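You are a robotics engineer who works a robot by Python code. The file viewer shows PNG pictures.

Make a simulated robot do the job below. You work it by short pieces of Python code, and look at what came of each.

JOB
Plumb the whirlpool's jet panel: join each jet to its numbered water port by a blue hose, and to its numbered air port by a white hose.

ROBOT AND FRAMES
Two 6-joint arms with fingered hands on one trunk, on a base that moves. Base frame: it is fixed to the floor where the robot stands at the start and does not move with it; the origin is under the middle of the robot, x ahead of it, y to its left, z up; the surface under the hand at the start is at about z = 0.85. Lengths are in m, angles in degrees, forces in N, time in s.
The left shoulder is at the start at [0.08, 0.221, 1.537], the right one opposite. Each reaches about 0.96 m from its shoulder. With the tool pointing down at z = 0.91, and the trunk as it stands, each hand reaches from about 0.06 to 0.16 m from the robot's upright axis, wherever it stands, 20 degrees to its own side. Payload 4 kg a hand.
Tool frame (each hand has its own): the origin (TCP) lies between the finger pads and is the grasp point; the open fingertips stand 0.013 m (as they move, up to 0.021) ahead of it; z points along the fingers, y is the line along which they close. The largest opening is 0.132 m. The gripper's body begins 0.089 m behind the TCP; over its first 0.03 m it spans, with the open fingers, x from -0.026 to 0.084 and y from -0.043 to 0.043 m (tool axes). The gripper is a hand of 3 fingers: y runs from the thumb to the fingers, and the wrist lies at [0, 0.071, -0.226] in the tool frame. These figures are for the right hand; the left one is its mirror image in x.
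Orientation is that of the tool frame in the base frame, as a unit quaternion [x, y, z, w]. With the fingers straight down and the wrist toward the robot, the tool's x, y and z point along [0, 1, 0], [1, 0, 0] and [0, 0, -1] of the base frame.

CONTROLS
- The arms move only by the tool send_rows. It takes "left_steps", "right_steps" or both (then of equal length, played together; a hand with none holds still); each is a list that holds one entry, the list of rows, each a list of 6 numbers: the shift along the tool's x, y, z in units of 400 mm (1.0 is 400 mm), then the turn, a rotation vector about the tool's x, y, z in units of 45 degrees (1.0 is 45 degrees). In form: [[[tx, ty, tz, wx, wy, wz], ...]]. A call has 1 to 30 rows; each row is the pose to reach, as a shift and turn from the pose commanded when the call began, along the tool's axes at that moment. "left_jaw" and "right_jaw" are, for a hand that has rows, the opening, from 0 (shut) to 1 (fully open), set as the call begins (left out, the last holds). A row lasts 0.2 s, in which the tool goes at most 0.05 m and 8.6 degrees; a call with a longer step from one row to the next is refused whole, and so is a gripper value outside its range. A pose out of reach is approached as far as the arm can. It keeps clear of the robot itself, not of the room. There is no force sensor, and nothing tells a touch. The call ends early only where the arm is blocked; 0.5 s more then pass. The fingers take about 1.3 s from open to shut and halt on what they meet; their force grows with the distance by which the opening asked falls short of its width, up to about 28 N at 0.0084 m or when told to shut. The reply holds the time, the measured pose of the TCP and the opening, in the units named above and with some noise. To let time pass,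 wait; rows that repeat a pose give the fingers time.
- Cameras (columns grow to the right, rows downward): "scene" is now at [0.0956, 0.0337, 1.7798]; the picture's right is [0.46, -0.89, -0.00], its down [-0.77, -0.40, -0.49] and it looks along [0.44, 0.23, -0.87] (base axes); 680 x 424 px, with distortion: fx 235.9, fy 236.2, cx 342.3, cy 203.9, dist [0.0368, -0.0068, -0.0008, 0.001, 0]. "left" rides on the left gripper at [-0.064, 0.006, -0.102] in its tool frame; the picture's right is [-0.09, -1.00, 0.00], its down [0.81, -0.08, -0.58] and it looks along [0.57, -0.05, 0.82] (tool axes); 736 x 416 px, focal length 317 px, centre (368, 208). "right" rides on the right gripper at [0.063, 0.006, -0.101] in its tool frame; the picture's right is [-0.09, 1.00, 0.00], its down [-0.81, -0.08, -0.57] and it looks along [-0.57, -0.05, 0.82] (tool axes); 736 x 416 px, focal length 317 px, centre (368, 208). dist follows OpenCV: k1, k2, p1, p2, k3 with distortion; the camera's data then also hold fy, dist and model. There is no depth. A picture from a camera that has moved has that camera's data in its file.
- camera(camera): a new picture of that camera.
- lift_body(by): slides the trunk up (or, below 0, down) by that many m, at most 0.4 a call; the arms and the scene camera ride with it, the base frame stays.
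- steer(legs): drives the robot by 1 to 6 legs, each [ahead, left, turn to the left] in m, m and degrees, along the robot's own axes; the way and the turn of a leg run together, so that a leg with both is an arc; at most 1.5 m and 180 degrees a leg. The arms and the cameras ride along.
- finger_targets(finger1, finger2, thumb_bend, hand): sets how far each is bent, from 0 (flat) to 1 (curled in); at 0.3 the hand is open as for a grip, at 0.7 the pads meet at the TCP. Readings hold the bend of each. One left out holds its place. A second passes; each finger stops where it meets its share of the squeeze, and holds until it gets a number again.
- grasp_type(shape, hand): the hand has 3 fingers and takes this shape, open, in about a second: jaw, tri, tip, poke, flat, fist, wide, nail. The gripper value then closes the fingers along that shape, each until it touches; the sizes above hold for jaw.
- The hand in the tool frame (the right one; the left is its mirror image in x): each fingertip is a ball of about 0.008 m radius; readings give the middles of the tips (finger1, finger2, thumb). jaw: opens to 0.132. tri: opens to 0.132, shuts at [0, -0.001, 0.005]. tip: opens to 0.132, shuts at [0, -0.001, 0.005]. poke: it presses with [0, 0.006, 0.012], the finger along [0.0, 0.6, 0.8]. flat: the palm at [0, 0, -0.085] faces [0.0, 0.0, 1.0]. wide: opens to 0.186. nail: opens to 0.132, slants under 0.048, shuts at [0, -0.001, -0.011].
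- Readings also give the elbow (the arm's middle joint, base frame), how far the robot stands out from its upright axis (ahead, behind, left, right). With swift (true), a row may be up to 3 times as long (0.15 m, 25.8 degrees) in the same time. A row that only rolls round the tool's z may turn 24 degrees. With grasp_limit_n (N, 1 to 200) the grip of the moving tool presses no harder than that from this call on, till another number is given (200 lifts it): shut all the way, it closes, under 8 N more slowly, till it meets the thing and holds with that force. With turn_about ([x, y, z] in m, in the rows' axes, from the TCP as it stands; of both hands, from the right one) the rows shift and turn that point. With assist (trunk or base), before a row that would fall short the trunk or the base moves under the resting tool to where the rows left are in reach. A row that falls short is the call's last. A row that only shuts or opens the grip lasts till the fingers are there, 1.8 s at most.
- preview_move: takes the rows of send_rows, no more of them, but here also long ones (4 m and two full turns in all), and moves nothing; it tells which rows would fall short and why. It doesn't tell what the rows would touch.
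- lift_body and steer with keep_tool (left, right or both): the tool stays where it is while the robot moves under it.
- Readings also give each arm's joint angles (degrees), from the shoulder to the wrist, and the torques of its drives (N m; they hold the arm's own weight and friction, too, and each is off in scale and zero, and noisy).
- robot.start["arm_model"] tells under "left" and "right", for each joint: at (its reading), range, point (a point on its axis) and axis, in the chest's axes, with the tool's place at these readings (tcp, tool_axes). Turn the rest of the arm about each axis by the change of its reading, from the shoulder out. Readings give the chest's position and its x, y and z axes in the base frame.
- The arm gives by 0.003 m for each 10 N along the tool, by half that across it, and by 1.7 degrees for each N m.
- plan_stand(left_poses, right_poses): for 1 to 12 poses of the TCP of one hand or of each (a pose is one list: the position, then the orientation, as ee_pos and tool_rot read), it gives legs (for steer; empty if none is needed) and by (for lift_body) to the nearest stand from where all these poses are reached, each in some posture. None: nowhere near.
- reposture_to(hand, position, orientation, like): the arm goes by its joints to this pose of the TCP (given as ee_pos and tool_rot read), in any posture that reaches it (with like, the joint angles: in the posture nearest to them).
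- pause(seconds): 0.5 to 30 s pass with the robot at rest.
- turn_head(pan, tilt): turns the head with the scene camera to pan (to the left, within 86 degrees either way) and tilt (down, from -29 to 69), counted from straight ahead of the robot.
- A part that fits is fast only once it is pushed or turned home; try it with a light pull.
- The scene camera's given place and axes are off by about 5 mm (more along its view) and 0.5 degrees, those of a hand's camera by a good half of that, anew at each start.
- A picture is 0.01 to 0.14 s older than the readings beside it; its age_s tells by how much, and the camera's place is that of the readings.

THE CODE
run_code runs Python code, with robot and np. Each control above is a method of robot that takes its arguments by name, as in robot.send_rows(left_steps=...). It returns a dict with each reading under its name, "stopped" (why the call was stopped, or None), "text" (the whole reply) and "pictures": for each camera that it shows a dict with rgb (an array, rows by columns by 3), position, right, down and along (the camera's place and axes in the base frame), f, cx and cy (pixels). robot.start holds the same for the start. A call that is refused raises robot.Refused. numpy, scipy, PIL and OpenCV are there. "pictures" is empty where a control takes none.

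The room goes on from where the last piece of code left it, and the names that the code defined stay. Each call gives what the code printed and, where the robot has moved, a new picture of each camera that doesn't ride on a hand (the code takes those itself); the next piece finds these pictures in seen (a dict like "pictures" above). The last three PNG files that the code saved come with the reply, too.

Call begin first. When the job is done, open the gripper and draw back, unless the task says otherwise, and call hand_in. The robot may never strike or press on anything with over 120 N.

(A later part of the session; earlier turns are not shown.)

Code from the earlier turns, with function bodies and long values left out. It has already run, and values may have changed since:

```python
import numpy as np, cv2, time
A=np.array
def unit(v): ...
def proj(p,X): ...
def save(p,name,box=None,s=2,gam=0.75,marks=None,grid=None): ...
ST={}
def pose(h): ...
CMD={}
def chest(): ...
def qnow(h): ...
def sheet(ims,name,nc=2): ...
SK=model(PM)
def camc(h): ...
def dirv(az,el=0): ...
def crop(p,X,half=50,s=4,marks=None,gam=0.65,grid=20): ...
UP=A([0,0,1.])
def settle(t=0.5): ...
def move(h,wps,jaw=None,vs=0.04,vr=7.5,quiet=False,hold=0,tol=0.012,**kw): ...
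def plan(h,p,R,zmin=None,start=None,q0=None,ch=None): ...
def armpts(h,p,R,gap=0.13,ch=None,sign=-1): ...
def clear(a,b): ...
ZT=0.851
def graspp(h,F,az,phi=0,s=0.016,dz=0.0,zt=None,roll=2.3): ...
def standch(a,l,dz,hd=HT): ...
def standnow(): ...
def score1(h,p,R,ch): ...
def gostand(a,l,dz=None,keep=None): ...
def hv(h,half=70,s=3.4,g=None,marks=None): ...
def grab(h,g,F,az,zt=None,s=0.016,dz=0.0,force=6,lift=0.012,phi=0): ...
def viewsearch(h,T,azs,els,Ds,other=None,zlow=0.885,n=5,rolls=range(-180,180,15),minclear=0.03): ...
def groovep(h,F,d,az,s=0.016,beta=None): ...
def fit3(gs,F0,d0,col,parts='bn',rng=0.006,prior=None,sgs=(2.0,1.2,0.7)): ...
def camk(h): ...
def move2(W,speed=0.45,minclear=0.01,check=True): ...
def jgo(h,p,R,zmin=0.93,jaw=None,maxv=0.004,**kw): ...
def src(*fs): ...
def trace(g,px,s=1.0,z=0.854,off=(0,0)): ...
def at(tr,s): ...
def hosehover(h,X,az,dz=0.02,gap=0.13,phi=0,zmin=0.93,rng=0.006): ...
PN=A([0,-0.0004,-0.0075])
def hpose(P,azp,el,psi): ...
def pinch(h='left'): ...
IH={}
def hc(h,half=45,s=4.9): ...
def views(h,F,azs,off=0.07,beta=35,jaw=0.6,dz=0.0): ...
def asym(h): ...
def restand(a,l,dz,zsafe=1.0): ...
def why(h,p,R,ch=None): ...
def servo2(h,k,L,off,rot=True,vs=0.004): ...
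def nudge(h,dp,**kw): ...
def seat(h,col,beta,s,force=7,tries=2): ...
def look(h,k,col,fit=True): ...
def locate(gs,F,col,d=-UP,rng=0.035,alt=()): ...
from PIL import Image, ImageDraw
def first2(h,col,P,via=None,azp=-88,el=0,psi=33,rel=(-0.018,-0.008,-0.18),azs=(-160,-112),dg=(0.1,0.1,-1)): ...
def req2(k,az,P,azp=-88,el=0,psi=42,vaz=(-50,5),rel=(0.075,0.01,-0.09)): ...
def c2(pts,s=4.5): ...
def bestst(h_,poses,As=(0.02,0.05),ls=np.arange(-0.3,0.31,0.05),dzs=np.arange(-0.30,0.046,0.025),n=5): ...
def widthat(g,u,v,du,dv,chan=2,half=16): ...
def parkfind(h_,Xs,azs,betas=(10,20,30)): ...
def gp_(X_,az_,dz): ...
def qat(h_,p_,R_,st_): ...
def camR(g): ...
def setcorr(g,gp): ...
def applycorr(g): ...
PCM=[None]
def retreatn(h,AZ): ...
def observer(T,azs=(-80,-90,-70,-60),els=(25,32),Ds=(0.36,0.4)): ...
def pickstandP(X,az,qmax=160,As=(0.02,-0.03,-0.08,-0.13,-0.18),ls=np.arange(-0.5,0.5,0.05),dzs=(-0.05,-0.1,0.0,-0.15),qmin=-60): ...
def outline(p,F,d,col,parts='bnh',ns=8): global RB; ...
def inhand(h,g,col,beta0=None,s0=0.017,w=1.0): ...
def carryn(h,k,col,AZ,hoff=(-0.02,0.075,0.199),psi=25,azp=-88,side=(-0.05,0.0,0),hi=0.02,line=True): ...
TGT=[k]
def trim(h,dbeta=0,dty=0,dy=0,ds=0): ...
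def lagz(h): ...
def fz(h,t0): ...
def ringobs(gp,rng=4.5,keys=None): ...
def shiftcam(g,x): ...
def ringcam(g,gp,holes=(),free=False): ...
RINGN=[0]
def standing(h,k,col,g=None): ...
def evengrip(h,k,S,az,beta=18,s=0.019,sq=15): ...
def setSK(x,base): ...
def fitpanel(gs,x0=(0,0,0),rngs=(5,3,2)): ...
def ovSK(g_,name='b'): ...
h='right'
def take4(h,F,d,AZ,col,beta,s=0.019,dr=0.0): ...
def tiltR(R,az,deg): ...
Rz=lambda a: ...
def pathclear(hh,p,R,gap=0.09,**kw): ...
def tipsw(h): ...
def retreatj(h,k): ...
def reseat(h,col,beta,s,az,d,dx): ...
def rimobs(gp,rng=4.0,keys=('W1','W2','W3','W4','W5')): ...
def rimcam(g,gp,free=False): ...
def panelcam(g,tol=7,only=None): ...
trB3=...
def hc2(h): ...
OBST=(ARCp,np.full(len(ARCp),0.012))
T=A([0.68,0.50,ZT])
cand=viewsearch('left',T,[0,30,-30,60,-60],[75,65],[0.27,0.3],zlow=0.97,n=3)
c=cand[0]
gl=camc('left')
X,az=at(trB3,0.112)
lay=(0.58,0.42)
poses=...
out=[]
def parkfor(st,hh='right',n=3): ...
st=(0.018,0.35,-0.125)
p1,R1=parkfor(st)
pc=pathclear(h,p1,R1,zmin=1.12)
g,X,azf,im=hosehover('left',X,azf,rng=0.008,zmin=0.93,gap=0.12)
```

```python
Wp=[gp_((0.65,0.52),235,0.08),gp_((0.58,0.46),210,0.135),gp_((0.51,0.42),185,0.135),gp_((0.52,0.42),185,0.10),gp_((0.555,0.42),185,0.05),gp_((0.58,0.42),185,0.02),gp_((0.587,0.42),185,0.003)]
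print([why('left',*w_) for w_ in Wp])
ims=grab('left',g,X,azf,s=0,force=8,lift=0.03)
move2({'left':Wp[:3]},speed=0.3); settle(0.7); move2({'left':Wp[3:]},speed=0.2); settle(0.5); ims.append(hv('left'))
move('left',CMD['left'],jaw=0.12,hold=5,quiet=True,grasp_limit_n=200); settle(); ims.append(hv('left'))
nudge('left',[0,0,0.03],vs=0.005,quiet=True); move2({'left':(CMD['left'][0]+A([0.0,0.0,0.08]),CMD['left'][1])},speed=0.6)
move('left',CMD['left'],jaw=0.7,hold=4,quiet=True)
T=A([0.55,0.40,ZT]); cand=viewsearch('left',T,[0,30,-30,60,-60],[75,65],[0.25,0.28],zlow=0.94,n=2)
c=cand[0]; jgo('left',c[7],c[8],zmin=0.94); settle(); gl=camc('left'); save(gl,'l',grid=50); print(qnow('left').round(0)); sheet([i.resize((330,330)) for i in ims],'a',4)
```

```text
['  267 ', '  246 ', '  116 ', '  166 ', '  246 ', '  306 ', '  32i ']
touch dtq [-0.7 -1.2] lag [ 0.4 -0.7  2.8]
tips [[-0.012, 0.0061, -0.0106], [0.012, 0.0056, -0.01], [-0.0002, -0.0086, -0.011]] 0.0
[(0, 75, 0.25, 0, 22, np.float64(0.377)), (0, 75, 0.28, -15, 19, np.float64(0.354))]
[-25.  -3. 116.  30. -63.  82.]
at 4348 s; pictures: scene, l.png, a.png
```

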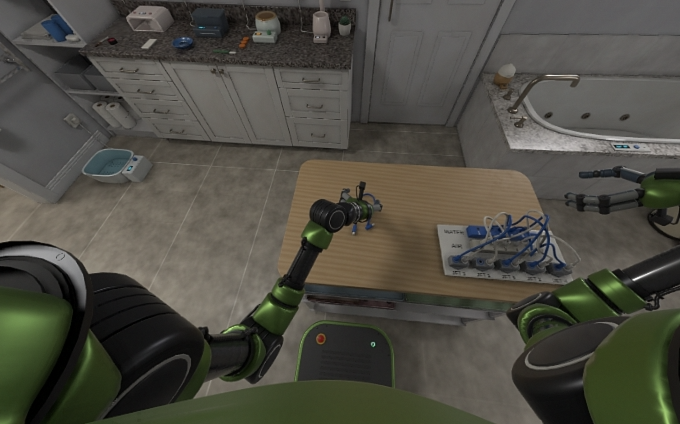

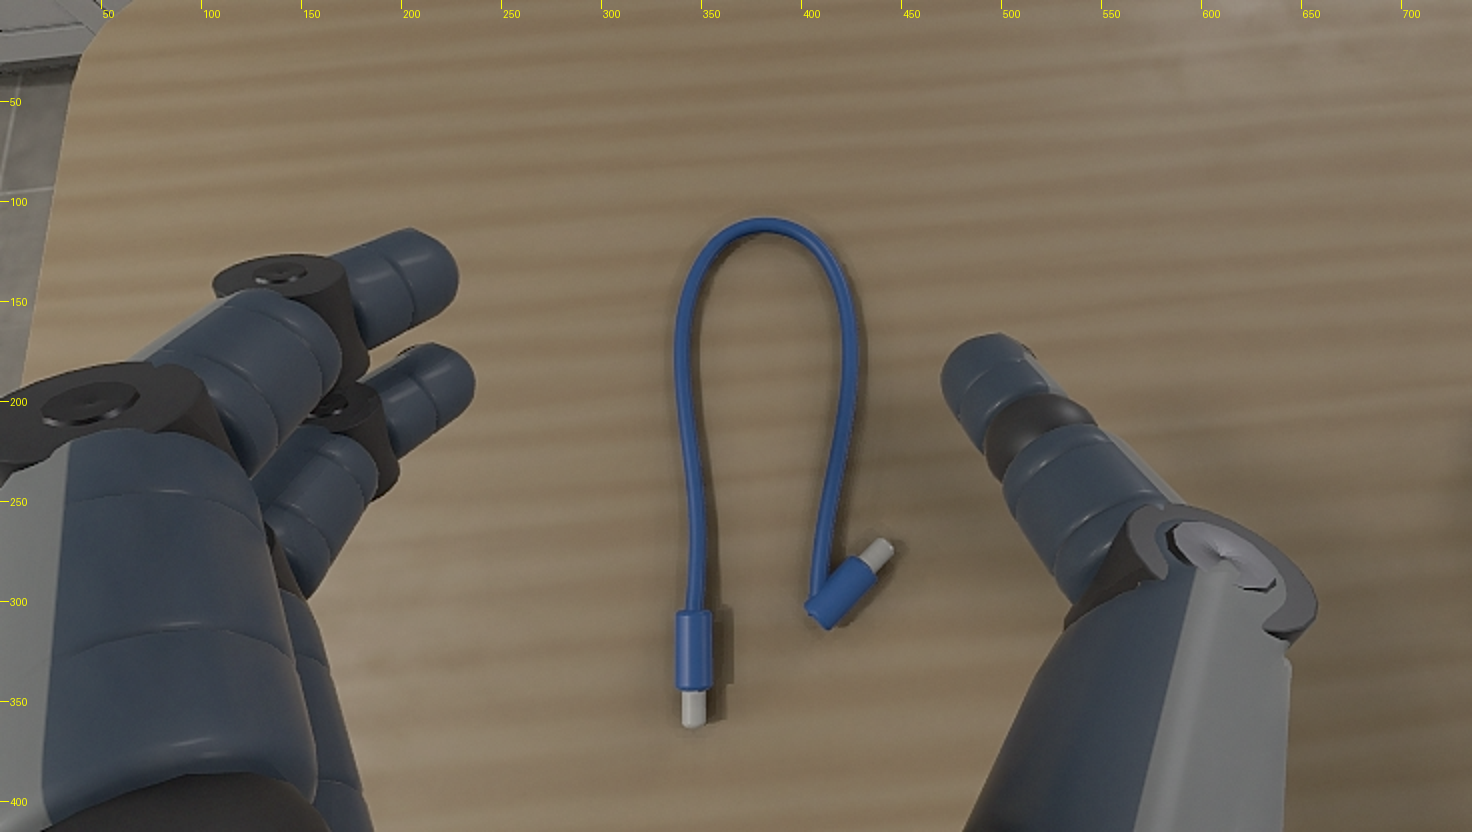

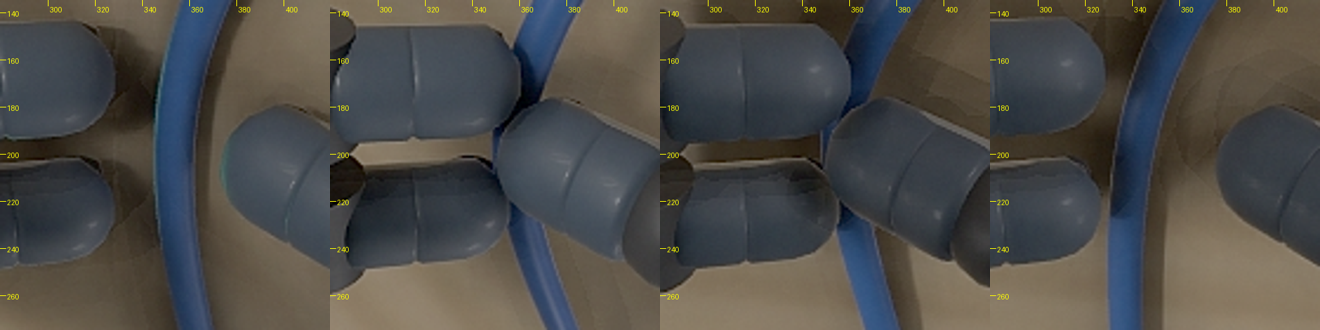

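```python
tr=trace(gl,[(694,610),(698,540),(693,470),(684,400),(683,330),(697,272),(727,236),(765,224),(803,236),(833,272),(849,330),(847,400),(834,480),(822,545),(818,600)],2.0)
X,az=at(tr,0.108); print(tr[1][-1],X,az)
st=pickstandP(X,az,ls=np.arange(0.0,0.4,0.05),dzs=(-0.075,-0.1,-0.125),qmin=-100,As=(0.018,)); print(st,qat('left',*graspp('left',X,az,s=0),st))
move2({'left':(CMD['left'][0]+A([0,0.05,0.03]),CMD['left'][1])},speed=0.6)
restand(*st,zsafe=0.96); print(CMD['right'][0],clear(armpts(h,*CMD[h],0.09),OBST))
g,X,az,im=hosehover('left',X,az,rng=0.008,zmin=0.93,gap=0.12); print(X,az,qnow('left').round(0)); im.save('a.png')
```

```text
0.35124561635070006 [0.5861 0.4219 0.854 ] -2.3515964357729384
[[0.018, 0.25, -0.075, 13.613, -86.554, 0.292], [0.018, 0.2, -0.075, 15.391, -91.493, 0.283], [0.018, 0.15, -0.1, 14.633, -98.697, 0.269]]
(0.018, np.float64(0.25), -0.075) [[-19.0, 31.0, 51.0, -37.0, -90.0, -78.0]]
stand [ 0.016  0.251 -0.076  7.5  ]
[ 0.54   -0.2044  1.2378] 0.13607773906306117
ridge off 2.5 mm az -2 sc 0.52
[0.5862 0.4244 0.854 ] -2.3515964357729384 [-20.  30.  57. -37. -93. -80.]
at 4367 s; pictures: scene, a.png
```

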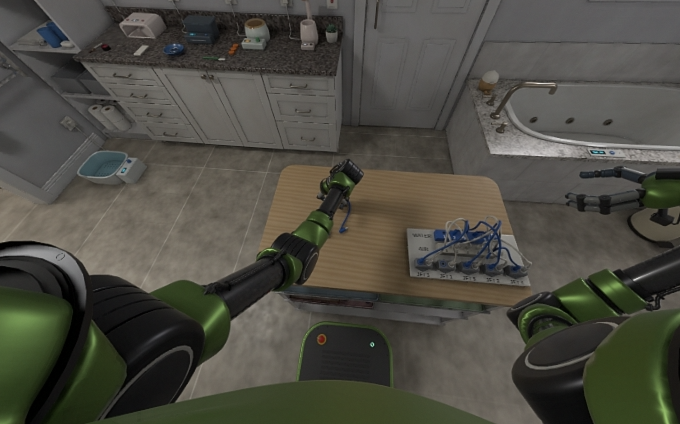

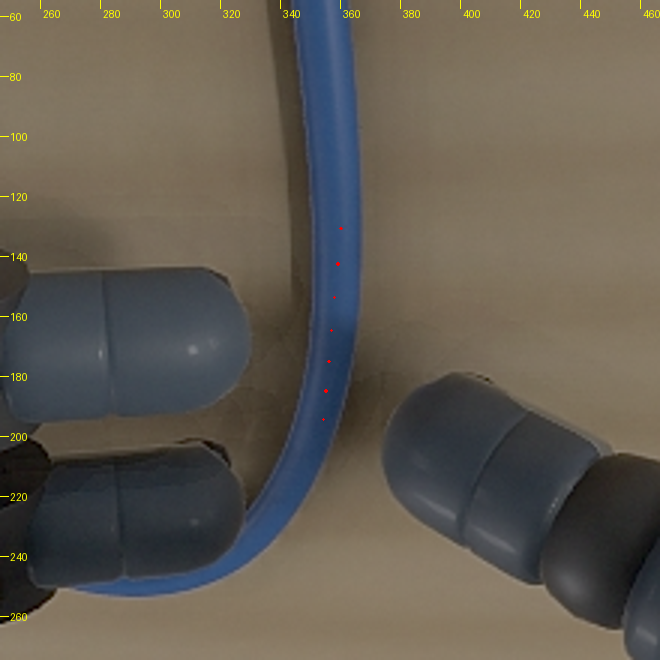

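```python
ims=grab('left',g,X,az,s=0,force=8,lift=0.035)
p0,R0=CMD['left']; move2({'left':(p0+A([0.0,0.0,0.03]),R0)},speed=0.3)
gostand(standnow()[0],standnow()[1],0.044); ims.append(hv('left')); print(pinch(),ST['left_fingertips'],qnow('left').round(0))
C_=[]
for P in([0.58,0.30,1.25],[0.6,0.33,1.22],[0.6,0.27,1.25]):
    p,R=hpose(P,-88,-10,40); sc,w,mm,mj,q,kk=plan('left',p,R); PP=A([p_+R_.apply(PN) for p_,R_ in w]); print(P,round(mm),round(mj),q.round(0),kk,len(w),PP[::max(1,len(w)//6)].round(2).tolist()); C_.append((mm,mj,w))
mm,mj,w=max(C_,key=lambda c:c[0])
if mm>2 and mj<20:
    move('left',w,vs=0.012,vr=4,quiet=True); settle(); print(ST['left_fingertips'],pinch()); ims.append(hv('left'))
sheet([i.resize((330,330)) for i in ims],'a',4)
```

```text
touch dtq [-1.8 -1.8] lag [ 1.1 -0.3  1.7]
tips [[-0.0127, 0.0055, -0.0095], [0.0124, 0.0061, -0.0098], [-0.0005, -0.0091, -0.012]] 0.0001
stand [0.016 0.251 0.045 7.5  ]
[0.5875 0.4216 1.0371] [[-0.0127, 0.0055, -0.0095], [0.0124, 0.0061, -0.0098], [-0.0005, -0.0091, -0.012]] [-20.  29.  65. -38. -99. -85.]
[0.58, 0.3, 1.25] 11 3 [ -2.  18.  78. 110. -67. 130.] 1 43 [[0.59, 0.42, 1.04], [0.58, 0.4, 1.08], [0.58, 0.38, 1.11], [0.58, 0.36, 1.15], [0.58, 0.34, 1.18], [0.58, 0.32, 1.22], [0.58, 0.3, 1.25]]
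[0.6, 0.33, 1.22] 9 3 [  1.  22.  67. 112. -72. 124.] 1 41 [[0.59, 0.42, 1.04], [0.59, 0.41, 1.07], [0.59, 0.39, 1.09], [0.59, 0.38, 1.12], [0.59, 0.36, 1.15], [0.59, 0.35, 1.18], [0.6, 0.34, 1.2]]
[0.6, 0.27, 1.25] 11 3 [ -6.  21.  74. 111. -64. 127.] 1 42 [[0.59, 0.42, 1.04], [0.59, 0.39, 1.08], [0.59, 0.37, 1.11], [0.59, 0.34, 1.15], [0.59, 0.31, 1.19], [0.6, 0.29, 1.22]]
[[-0.0118, 0.0047, -0.0103], [0.0124, 0.0061, -0.0098], [-0.0005, -0.0091, -0.012]] [0.6  0.27 1.25]
at 4400 s; pictures: scene, a.png
```

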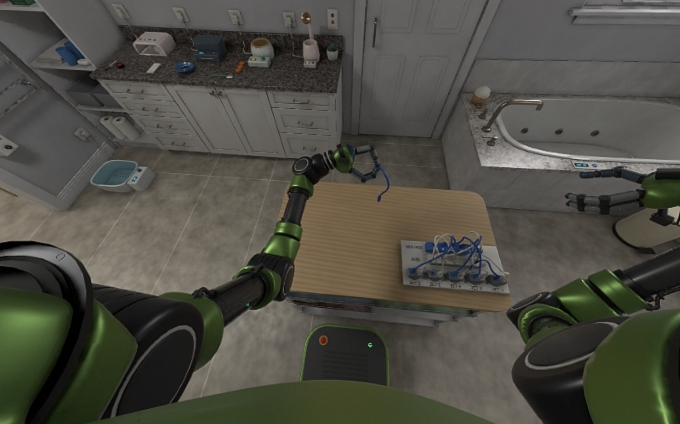

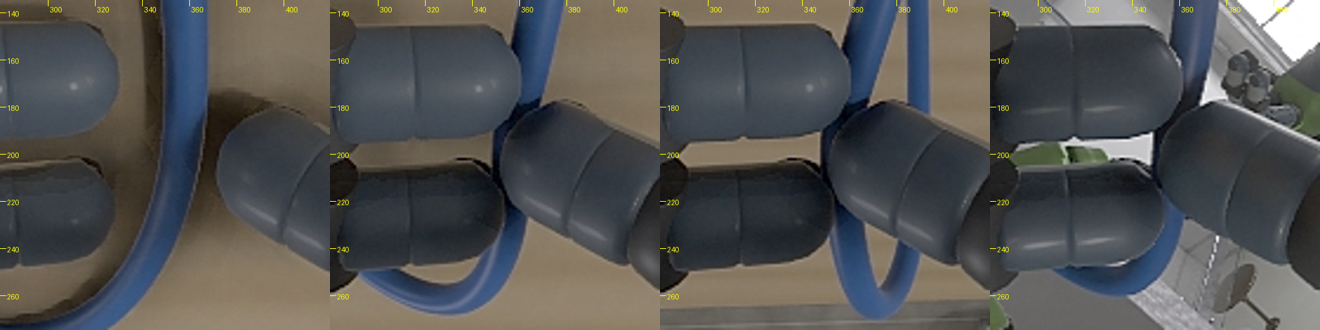

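```python
col='b'; k='J1b'; print(SK[k],SK['W1'])
pl=hpose([0.57,0.31,1.30],-88,-5,38); print(why('left',*pl)); move2({'left':pl},speed=0.35)
gostand(-0.18,0.11,0.044); gostand(-0.18,0.11,-0.054); print(pinch(),CMD['right'][0],qnow(h).round(0))
p1,R1=groovep(h,A([0.31,-0.13,1.09]),-UP,-135,beta=25); pc=pathclear(h,p1,R1,zmin=1.0); print(why(h,p1,R1),pc)
assert pc[0]>1 and pc[-1]>0.01
jgo(h,p1,R1,zmin=1.0)
F,d,gs,ims=first2(h,col,[0.37,0.04,1.2],psi=45,rel=(-0.018,-0.03,-0.165),azs=(-108,-150),dg=(0.0,0.0,-1)); sheet(ims,'a',3); save(gs[-1],'r')
```

```text
[ 0.4162 -0.0133  0.8976] [ 0.5379 -0.0156  0.8966]
  377 
stand [-0.177  0.109  0.044  7.7  ]
stand [-0.177  0.109 -0.055  7.7  ]
[0.4006 0.1453 1.2023] [ 0.3705 -0.3702  1.2594] [  58.   29.  110.   51.  -97. -154.]
   74  (7, 4, array([  12.,   -6.,  140.,  -10.,  -89., -134.]), np.float64(0.076))
view az -108 beta 28 margin 16
view az -150 beta 28 margin 10
locate [0.3496 0.0219 1.0289] [ 0.0193  0.009  -0.9998] [np.float64(0.61), np.float64(0.57)]
[-0.0204 -0.0181 -0.1711]
at 4422 s; pictures: scene, a.png, r.png
```

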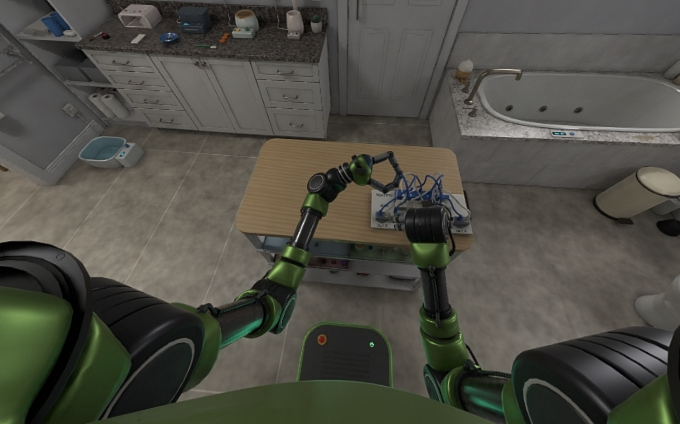

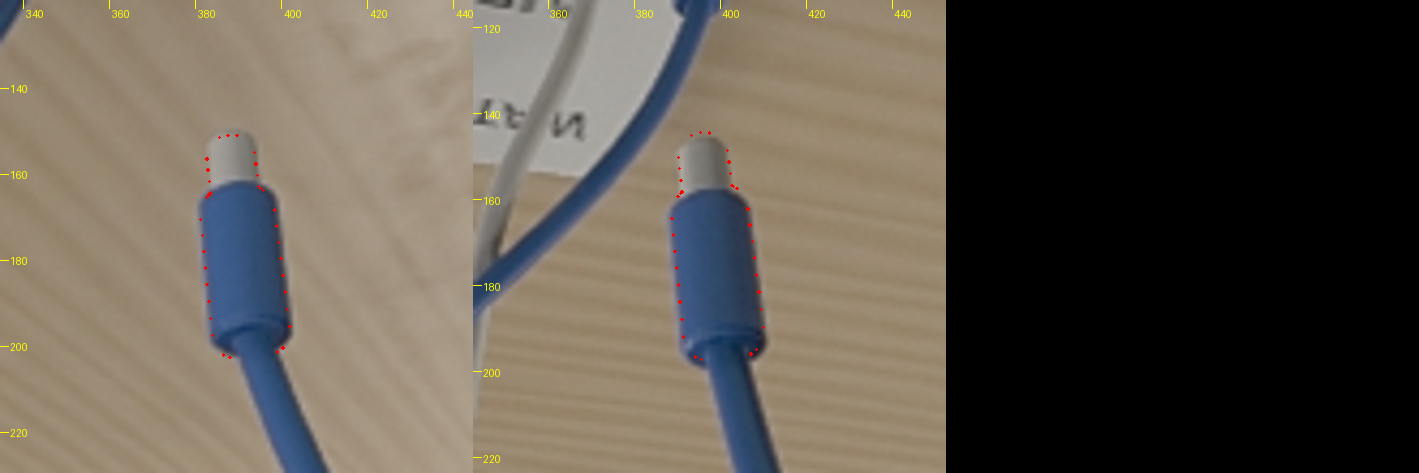

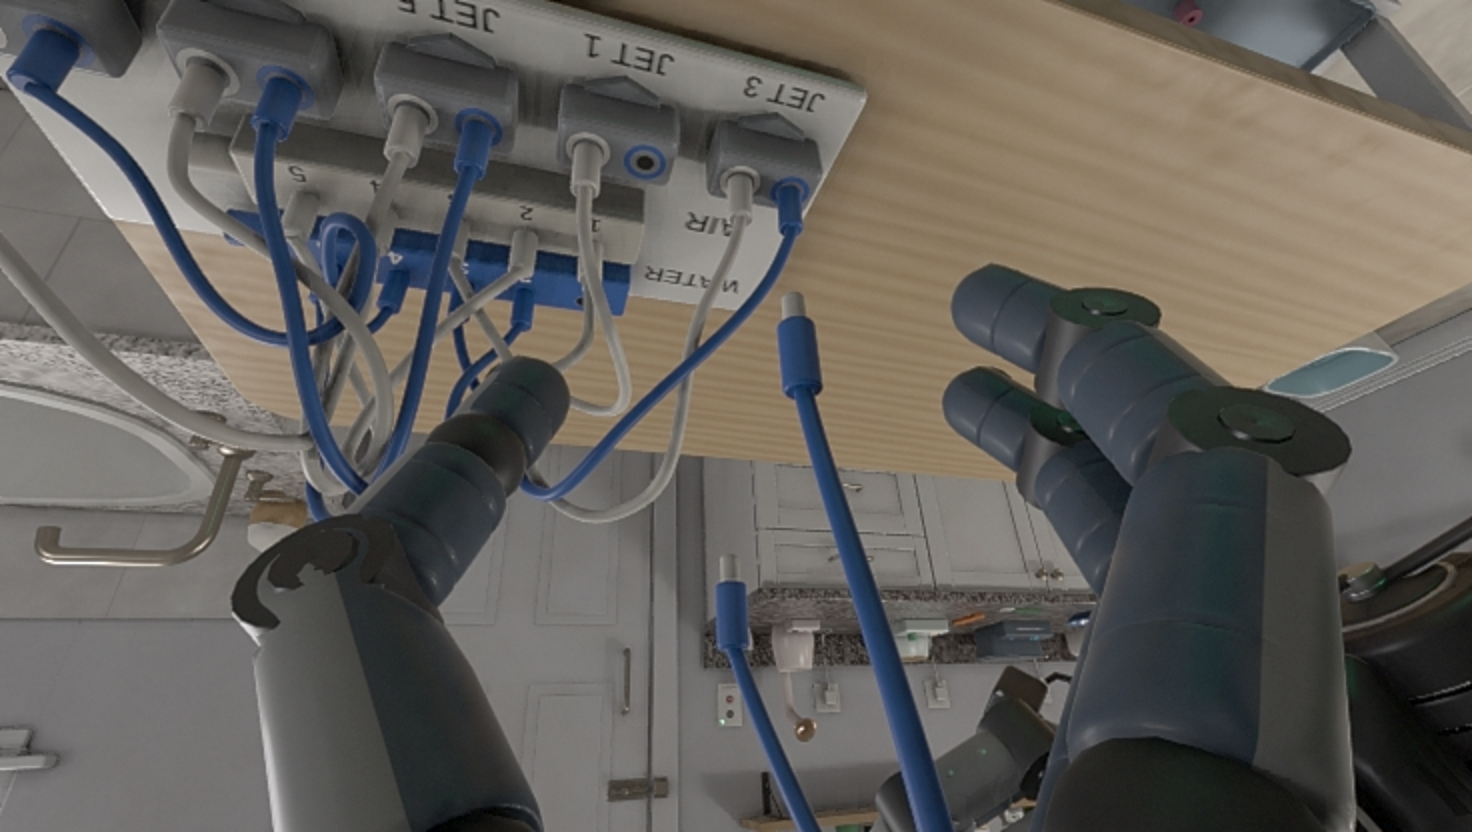

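```python
pr=groovep(h,F,d,-133,beta=27,s=0.019); cl=clear(armpts('left',*CMD['left'],0.0),armpts(h,*pr,0.04)); print(why(h,*pr),cl)
if cl>0.006:
    ims=take4(h,F,d,-133,col,27,dr=-0.0012); sheet([i.resize((440,440)) for i in ims],'a',3); print(IH[h])
```

```text
21e  0.03430891666469875
take: shift [-0.5 -0.9  1. ] depth diff -3.0 sc 0.62
seat: s 16.2 y -2.9 beta 28 sc 0.52
seat: s 16.1 y -3.5 beta 28 sc 0.53
[[0.0118, 0.0061, 0.0037], [-0.0115, 0.0063, 0.0047], [0.0001, -0.0108, 0.002]] asym -0.2
inhand Ft [ 3.5 -1.8 21.2] beta 12.4 s 17.0 sc 0.45
(array([ 0.0035, -0.0018,  0.0212]), array([ 0.2134, -0.12  ,  0.9696]))
at 4440 s; pictures: scene, a.png
```

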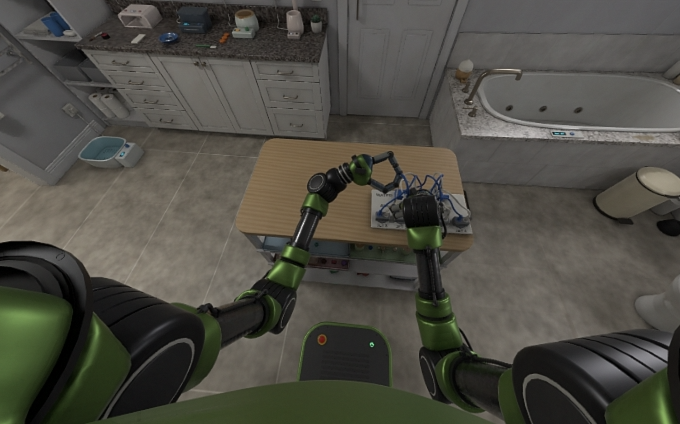

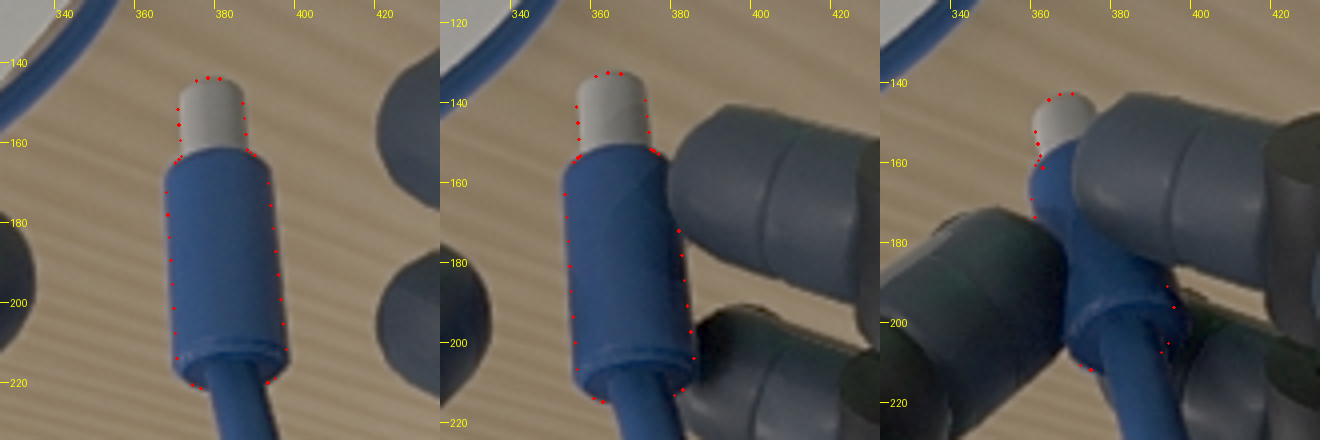

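```python
move(h,CMD[h],jaw=0.27,hold=4,quiet=True,grasp_limit_n=200); settle(1.5)
g=camk(h); p,R=pose(h); Fi,di,sc=fit3([g],F,d,col,rng=0.006,sgs=(1.2,.7)); r=unit(Fi-g['position']); df=(Fi-F)@r; print((Fi-F)*1000,df,sc,di)
F2=Fi-r*df+r*(-0.0008); p,R=groovep(h,F2,d,-133,s=0.0195,beta=27); print((p-CMD[h][0])*1000); move(h,(p,R),vs=0.003,quiet=True); settle(0.7); i0=hc(h,55,4.0)
ims=seat(h,col,27,0.019); sheet([i.resize((440,440)) for i in [i0]+ims],'a',3); print(asym(h),IH[h])
```

```text
[-2.9373  7.1974  5.6948] -0.00042353030786205636 0.08524920911129032 [-0.0312  0.0173 -0.9994]
[-2.5732  7.7798 -0.3062]
seat: s 21.7 y 3.3 beta 27 sc 0.08
seat: s 23.8 y -1.3 beta 28 sc 0.09
[[0.0118, 0.0099, 0.0053], [-0.0122, 0.0087, 0.0051], [-0.0008, -0.0066, 0.005]] asym 1.2
inhand Ft [ 3.   4.3 22.5] beta 8.9 s 18.3 sc 0.43
0.0012000000000000014 (array([0.003 , 0.0043, 0.0225]), array([ 0.1544, -0.0656,  0.9858]))
at 4458 s; pictures: scene, a.png
```

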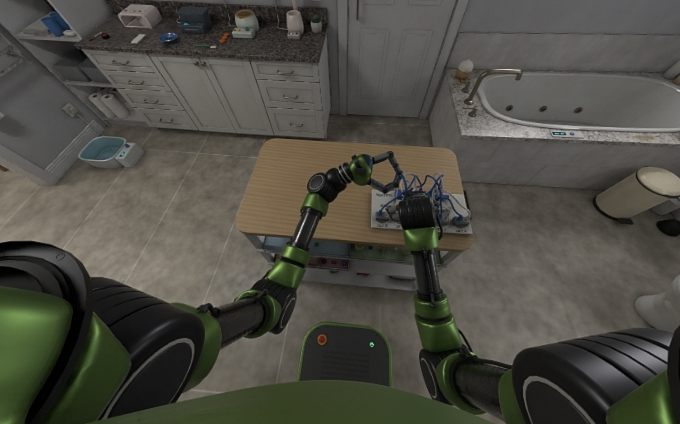

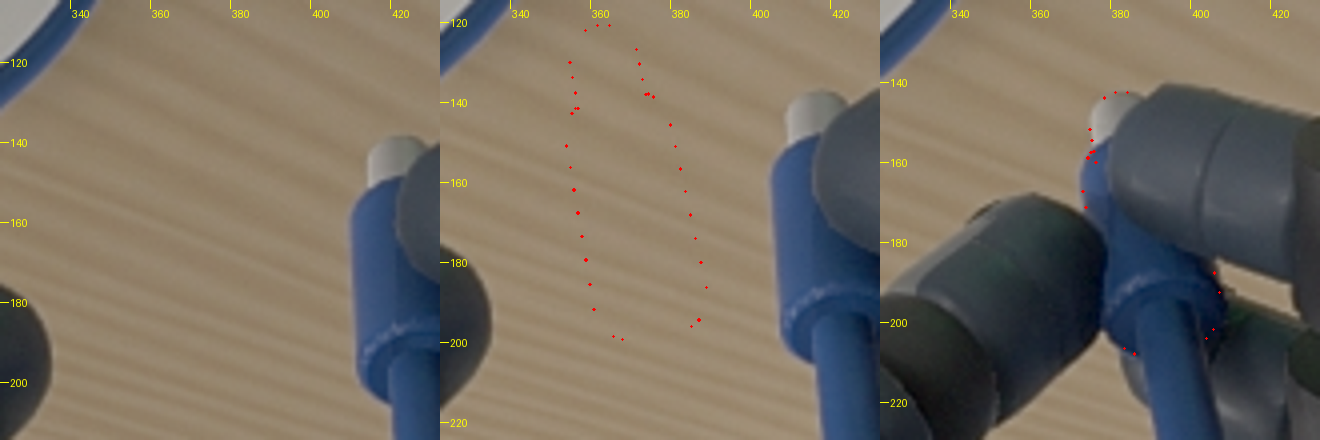

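```python
move(h,CMD[h],jaw=0.5,hold=4,quiet=True,grasp_limit_n=200); settle()
nudge(h,dirv(-133)*0.05+UP*0.012,vs=0.008,quiet=True); settle(2.0); Fg=F+A([-0.018,0.018,0.003])
gs=views(h,Fg,[-110,-150],off=0.06,beta=28)
F,d,ims=locate(gs,Fg,col,d=-UP,rng=0.03,alt=[(0.15,0.2,-1)]); print(F-pinch()); sheet(ims,'a',3); save(gs[-1],'r')
```

```text
view az -110 beta 28 margin 13
view az -150 beta 28 margin 10
locate [0.3584 0.0278 1.0635] [ 0.1377  0.0858 -0.9868] [np.float64(0.24), np.float64(0.22)]
[-0.0116 -0.0122 -0.1365]
at 4476 s; pictures: scene, a.png, r.png
```

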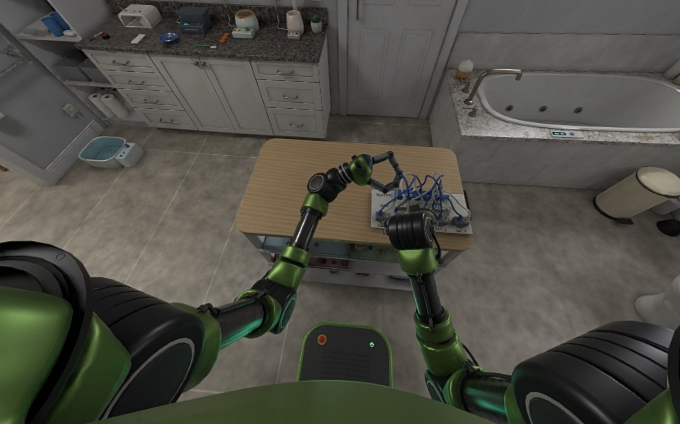

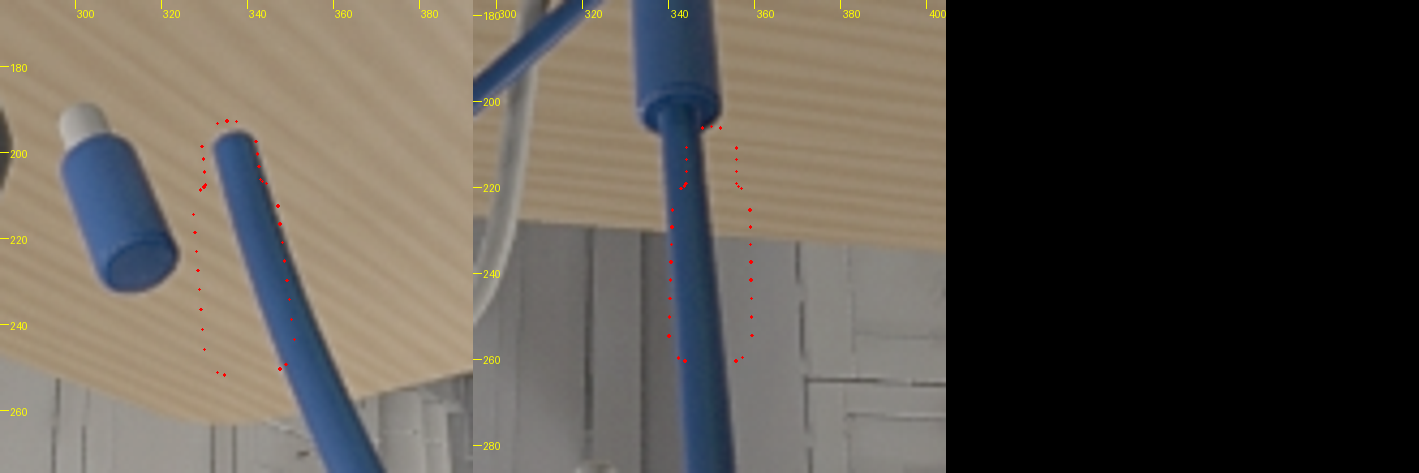

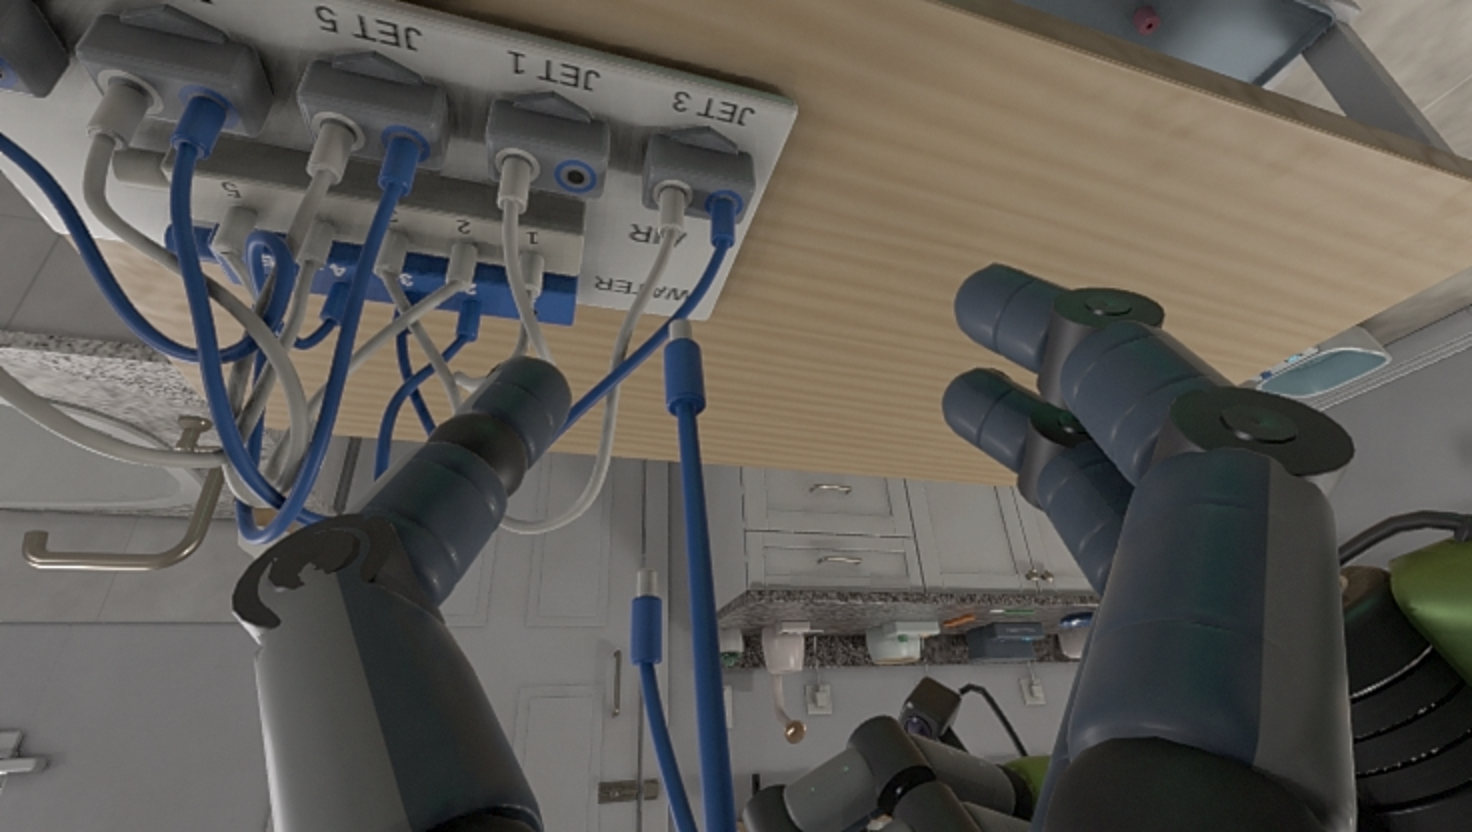

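```python
ims=[]
for i in range(6):
    settle(1.0); g=camc(h); ims.append(crop(g,(345,200),70,3))
sheet(ims,'a',3); print(ST['left_fingertips']); Image.fromarray(gs[0]['rgb']).resize((1472,832)).save('b.png')
```

```text
[[-0.0116, 0.005, -0.0114], [0.0124, 0.0061, -0.0098], [-0.0005, -0.0091, -0.012]]
at 4482 s; pictures: scene, a.png, b.png
```

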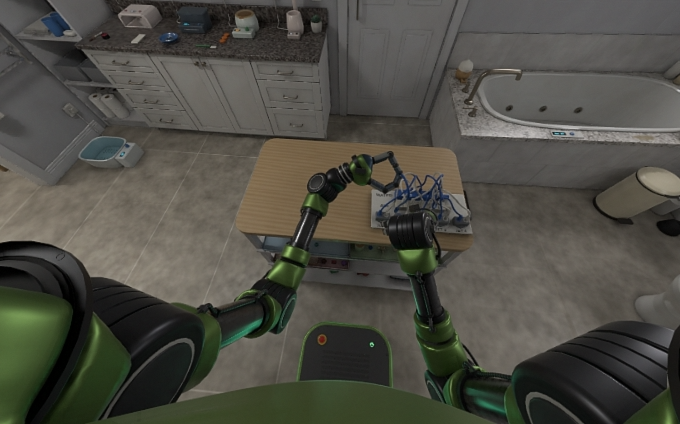

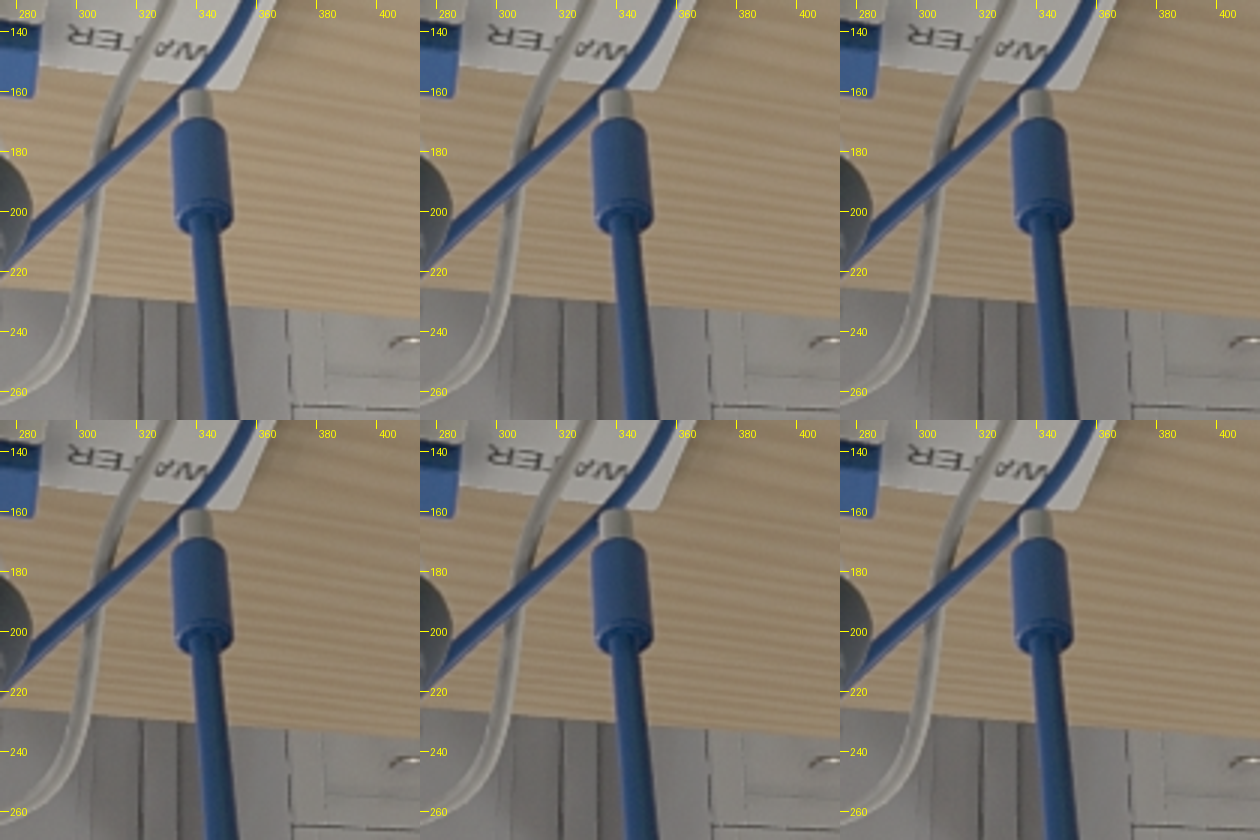

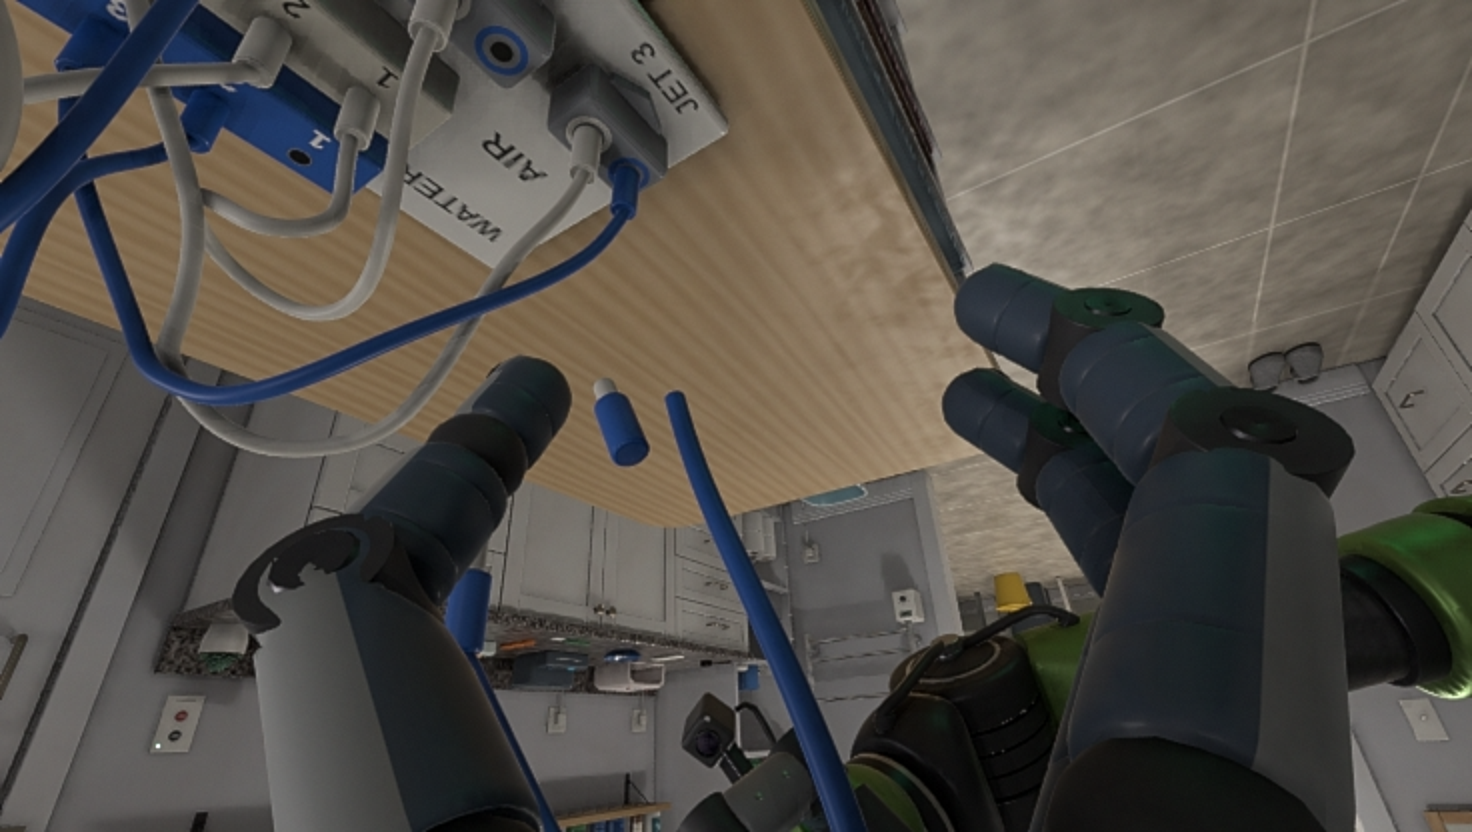

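```python
Fg=A([0.352,0.022,1.032]); g0=camk(h)
gs=[g0]+views(h,Fg,[-112],off=0.06,beta=28)
F,d,ims=locate(gs,Fg,col,d=unit([0.12,0.1,-1]),rng=0.03,alt=[(0,0,-1)]); print(F-pinch()); sheet(ims,'a',3)
```

```text
view az -112 beta 28 margin 15
locate [0.3519 0.0188 1.0311] [ 0.1974  0.0204 -0.9801] [np.float64(0.62), np.float64(0.63)]
[-0.0181 -0.0212 -0.1689]
at 4485 s; pictures: scene, a.png
```

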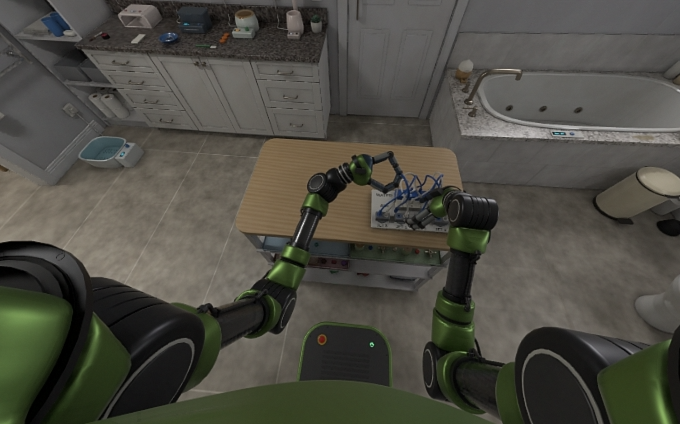

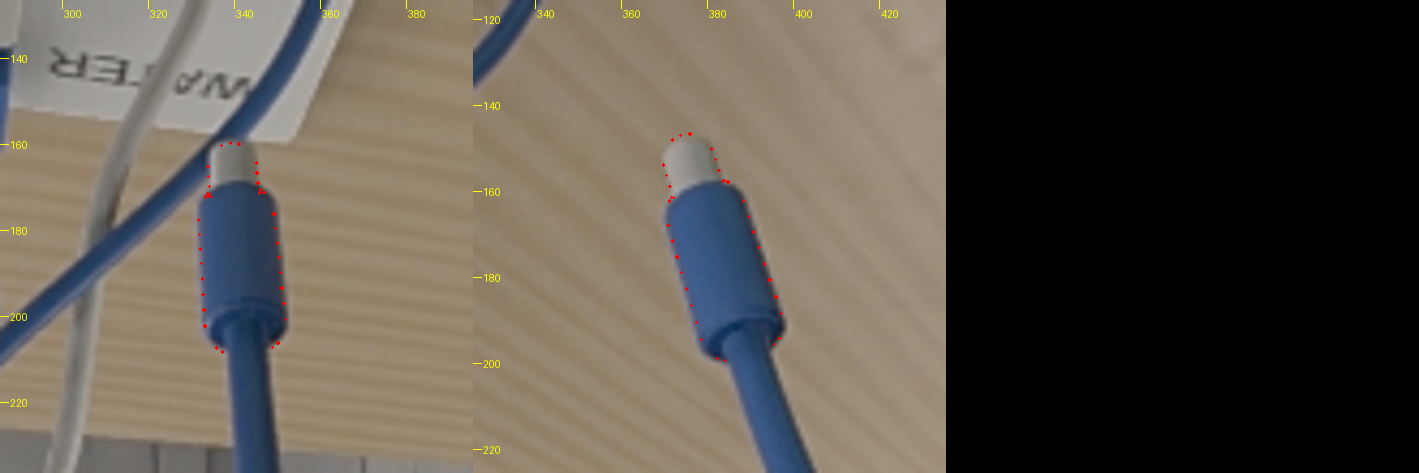

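```python
pr=groovep(h,F,d,-135,beta=27,s=0.019); cl=clear(armpts('left',*CMD['left'],0.0),armpts(h,*pr,0.04)); print(why(h,*pr),cl)
if cl>0.006:
    ims=take4(h,F,d,-135,col,27,dr=-0.0010); sheet([i.resize((440,440)) for i in ims],'a',3); print(IH[h])
```

```text
14e  0.058602351982369766
take: shift [-0.3 -0.4  0.7] depth diff -0.3 sc 0.62
seat: s 19.8 y -1.3 beta 27 sc 0.52
[[0.0121, 0.0081, 0.0044], [-0.0123, 0.006, 0.0057], [0.0004, -0.0109, 0.0028]] asym 2.1
inhand Ft [ 7.4  0.2 22.5] beta 21.7 s 19.5 sc 0.49
(array([0.0074, 0.0002, 0.0225]), array([ 0.3683, -0.076 ,  0.9266]))
at 4498 s; pictures: scene, a.png
```

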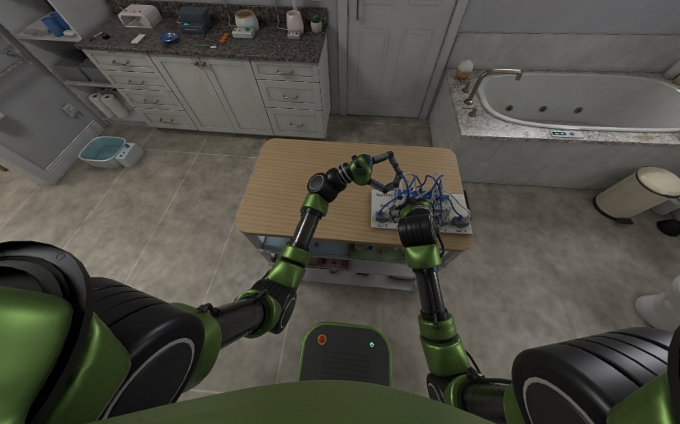

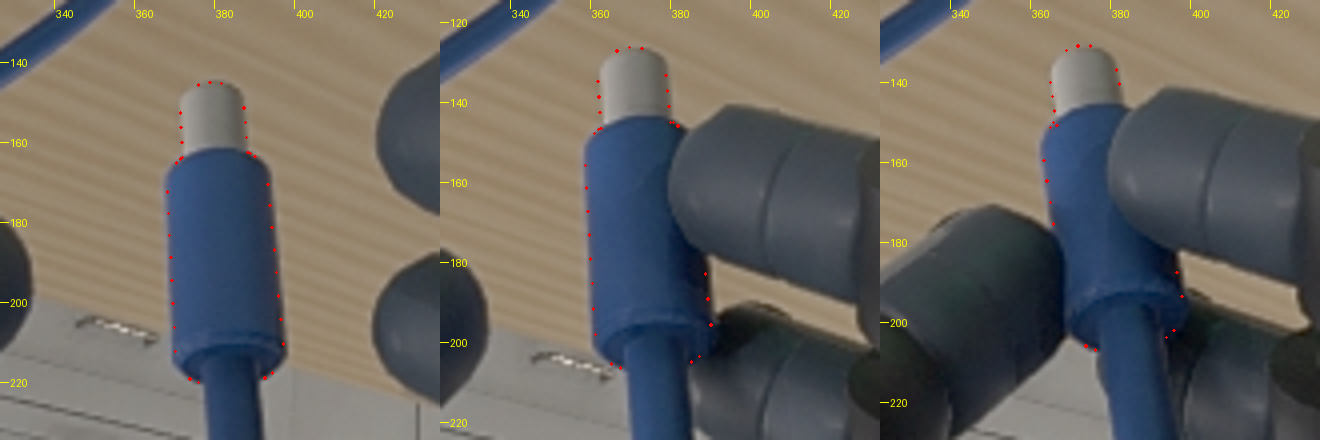

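```python
AZ=-127; TGT[0]=k; PCM[0]=None
L,ims=carryn(h,k,col,AZ,hoff=(0.005,0.05,0.182),psi=42,side=(-0.06,0.012,0),hi=0.014); print(RINGN)
nudge('left',[0,0,-0.008],vs=0.005,quiet=True)
servo2(h,k,L,UP*0.009); L=look(h,k,col,fit=False); ims.append(L['im'])
servo2(h,k,L,UP*0.006,vs=0.002); L=look(h,k,col,fit=False); print(asym(h),RINGN,lagz(h)); sheet(ims[1:]+[L['im']],'a',3)
```

```text
29e    28r  clear 0.038
inhand Ft [ 9.  -0.6 20.1] beta 30.1 s 17.9 sc 0.43
J1b n=2 tip [ 0.6 -2.4 19.5] tilt [5.  0.1] beta 18.7 Ft [ 6.  -0.4 22.4] sc 0.39
asym 3.4
[112]
J1b n=1 tip [ 1.9  1.1 11.1] tilt [0.4 0.3] beta 18.7 Ft [ 6.  -0.4 22.4] sc 0.00
J1b n=1 tip [-0.6  0.8  6.6] tilt [-0.1 -0.4] beta 18.7 Ft [ 6.  -0.4 22.4] sc 0.00
0.003899999999999999 [95] 4.332235386551142
at 4512 s; pictures: scene, r.png, a.png
```

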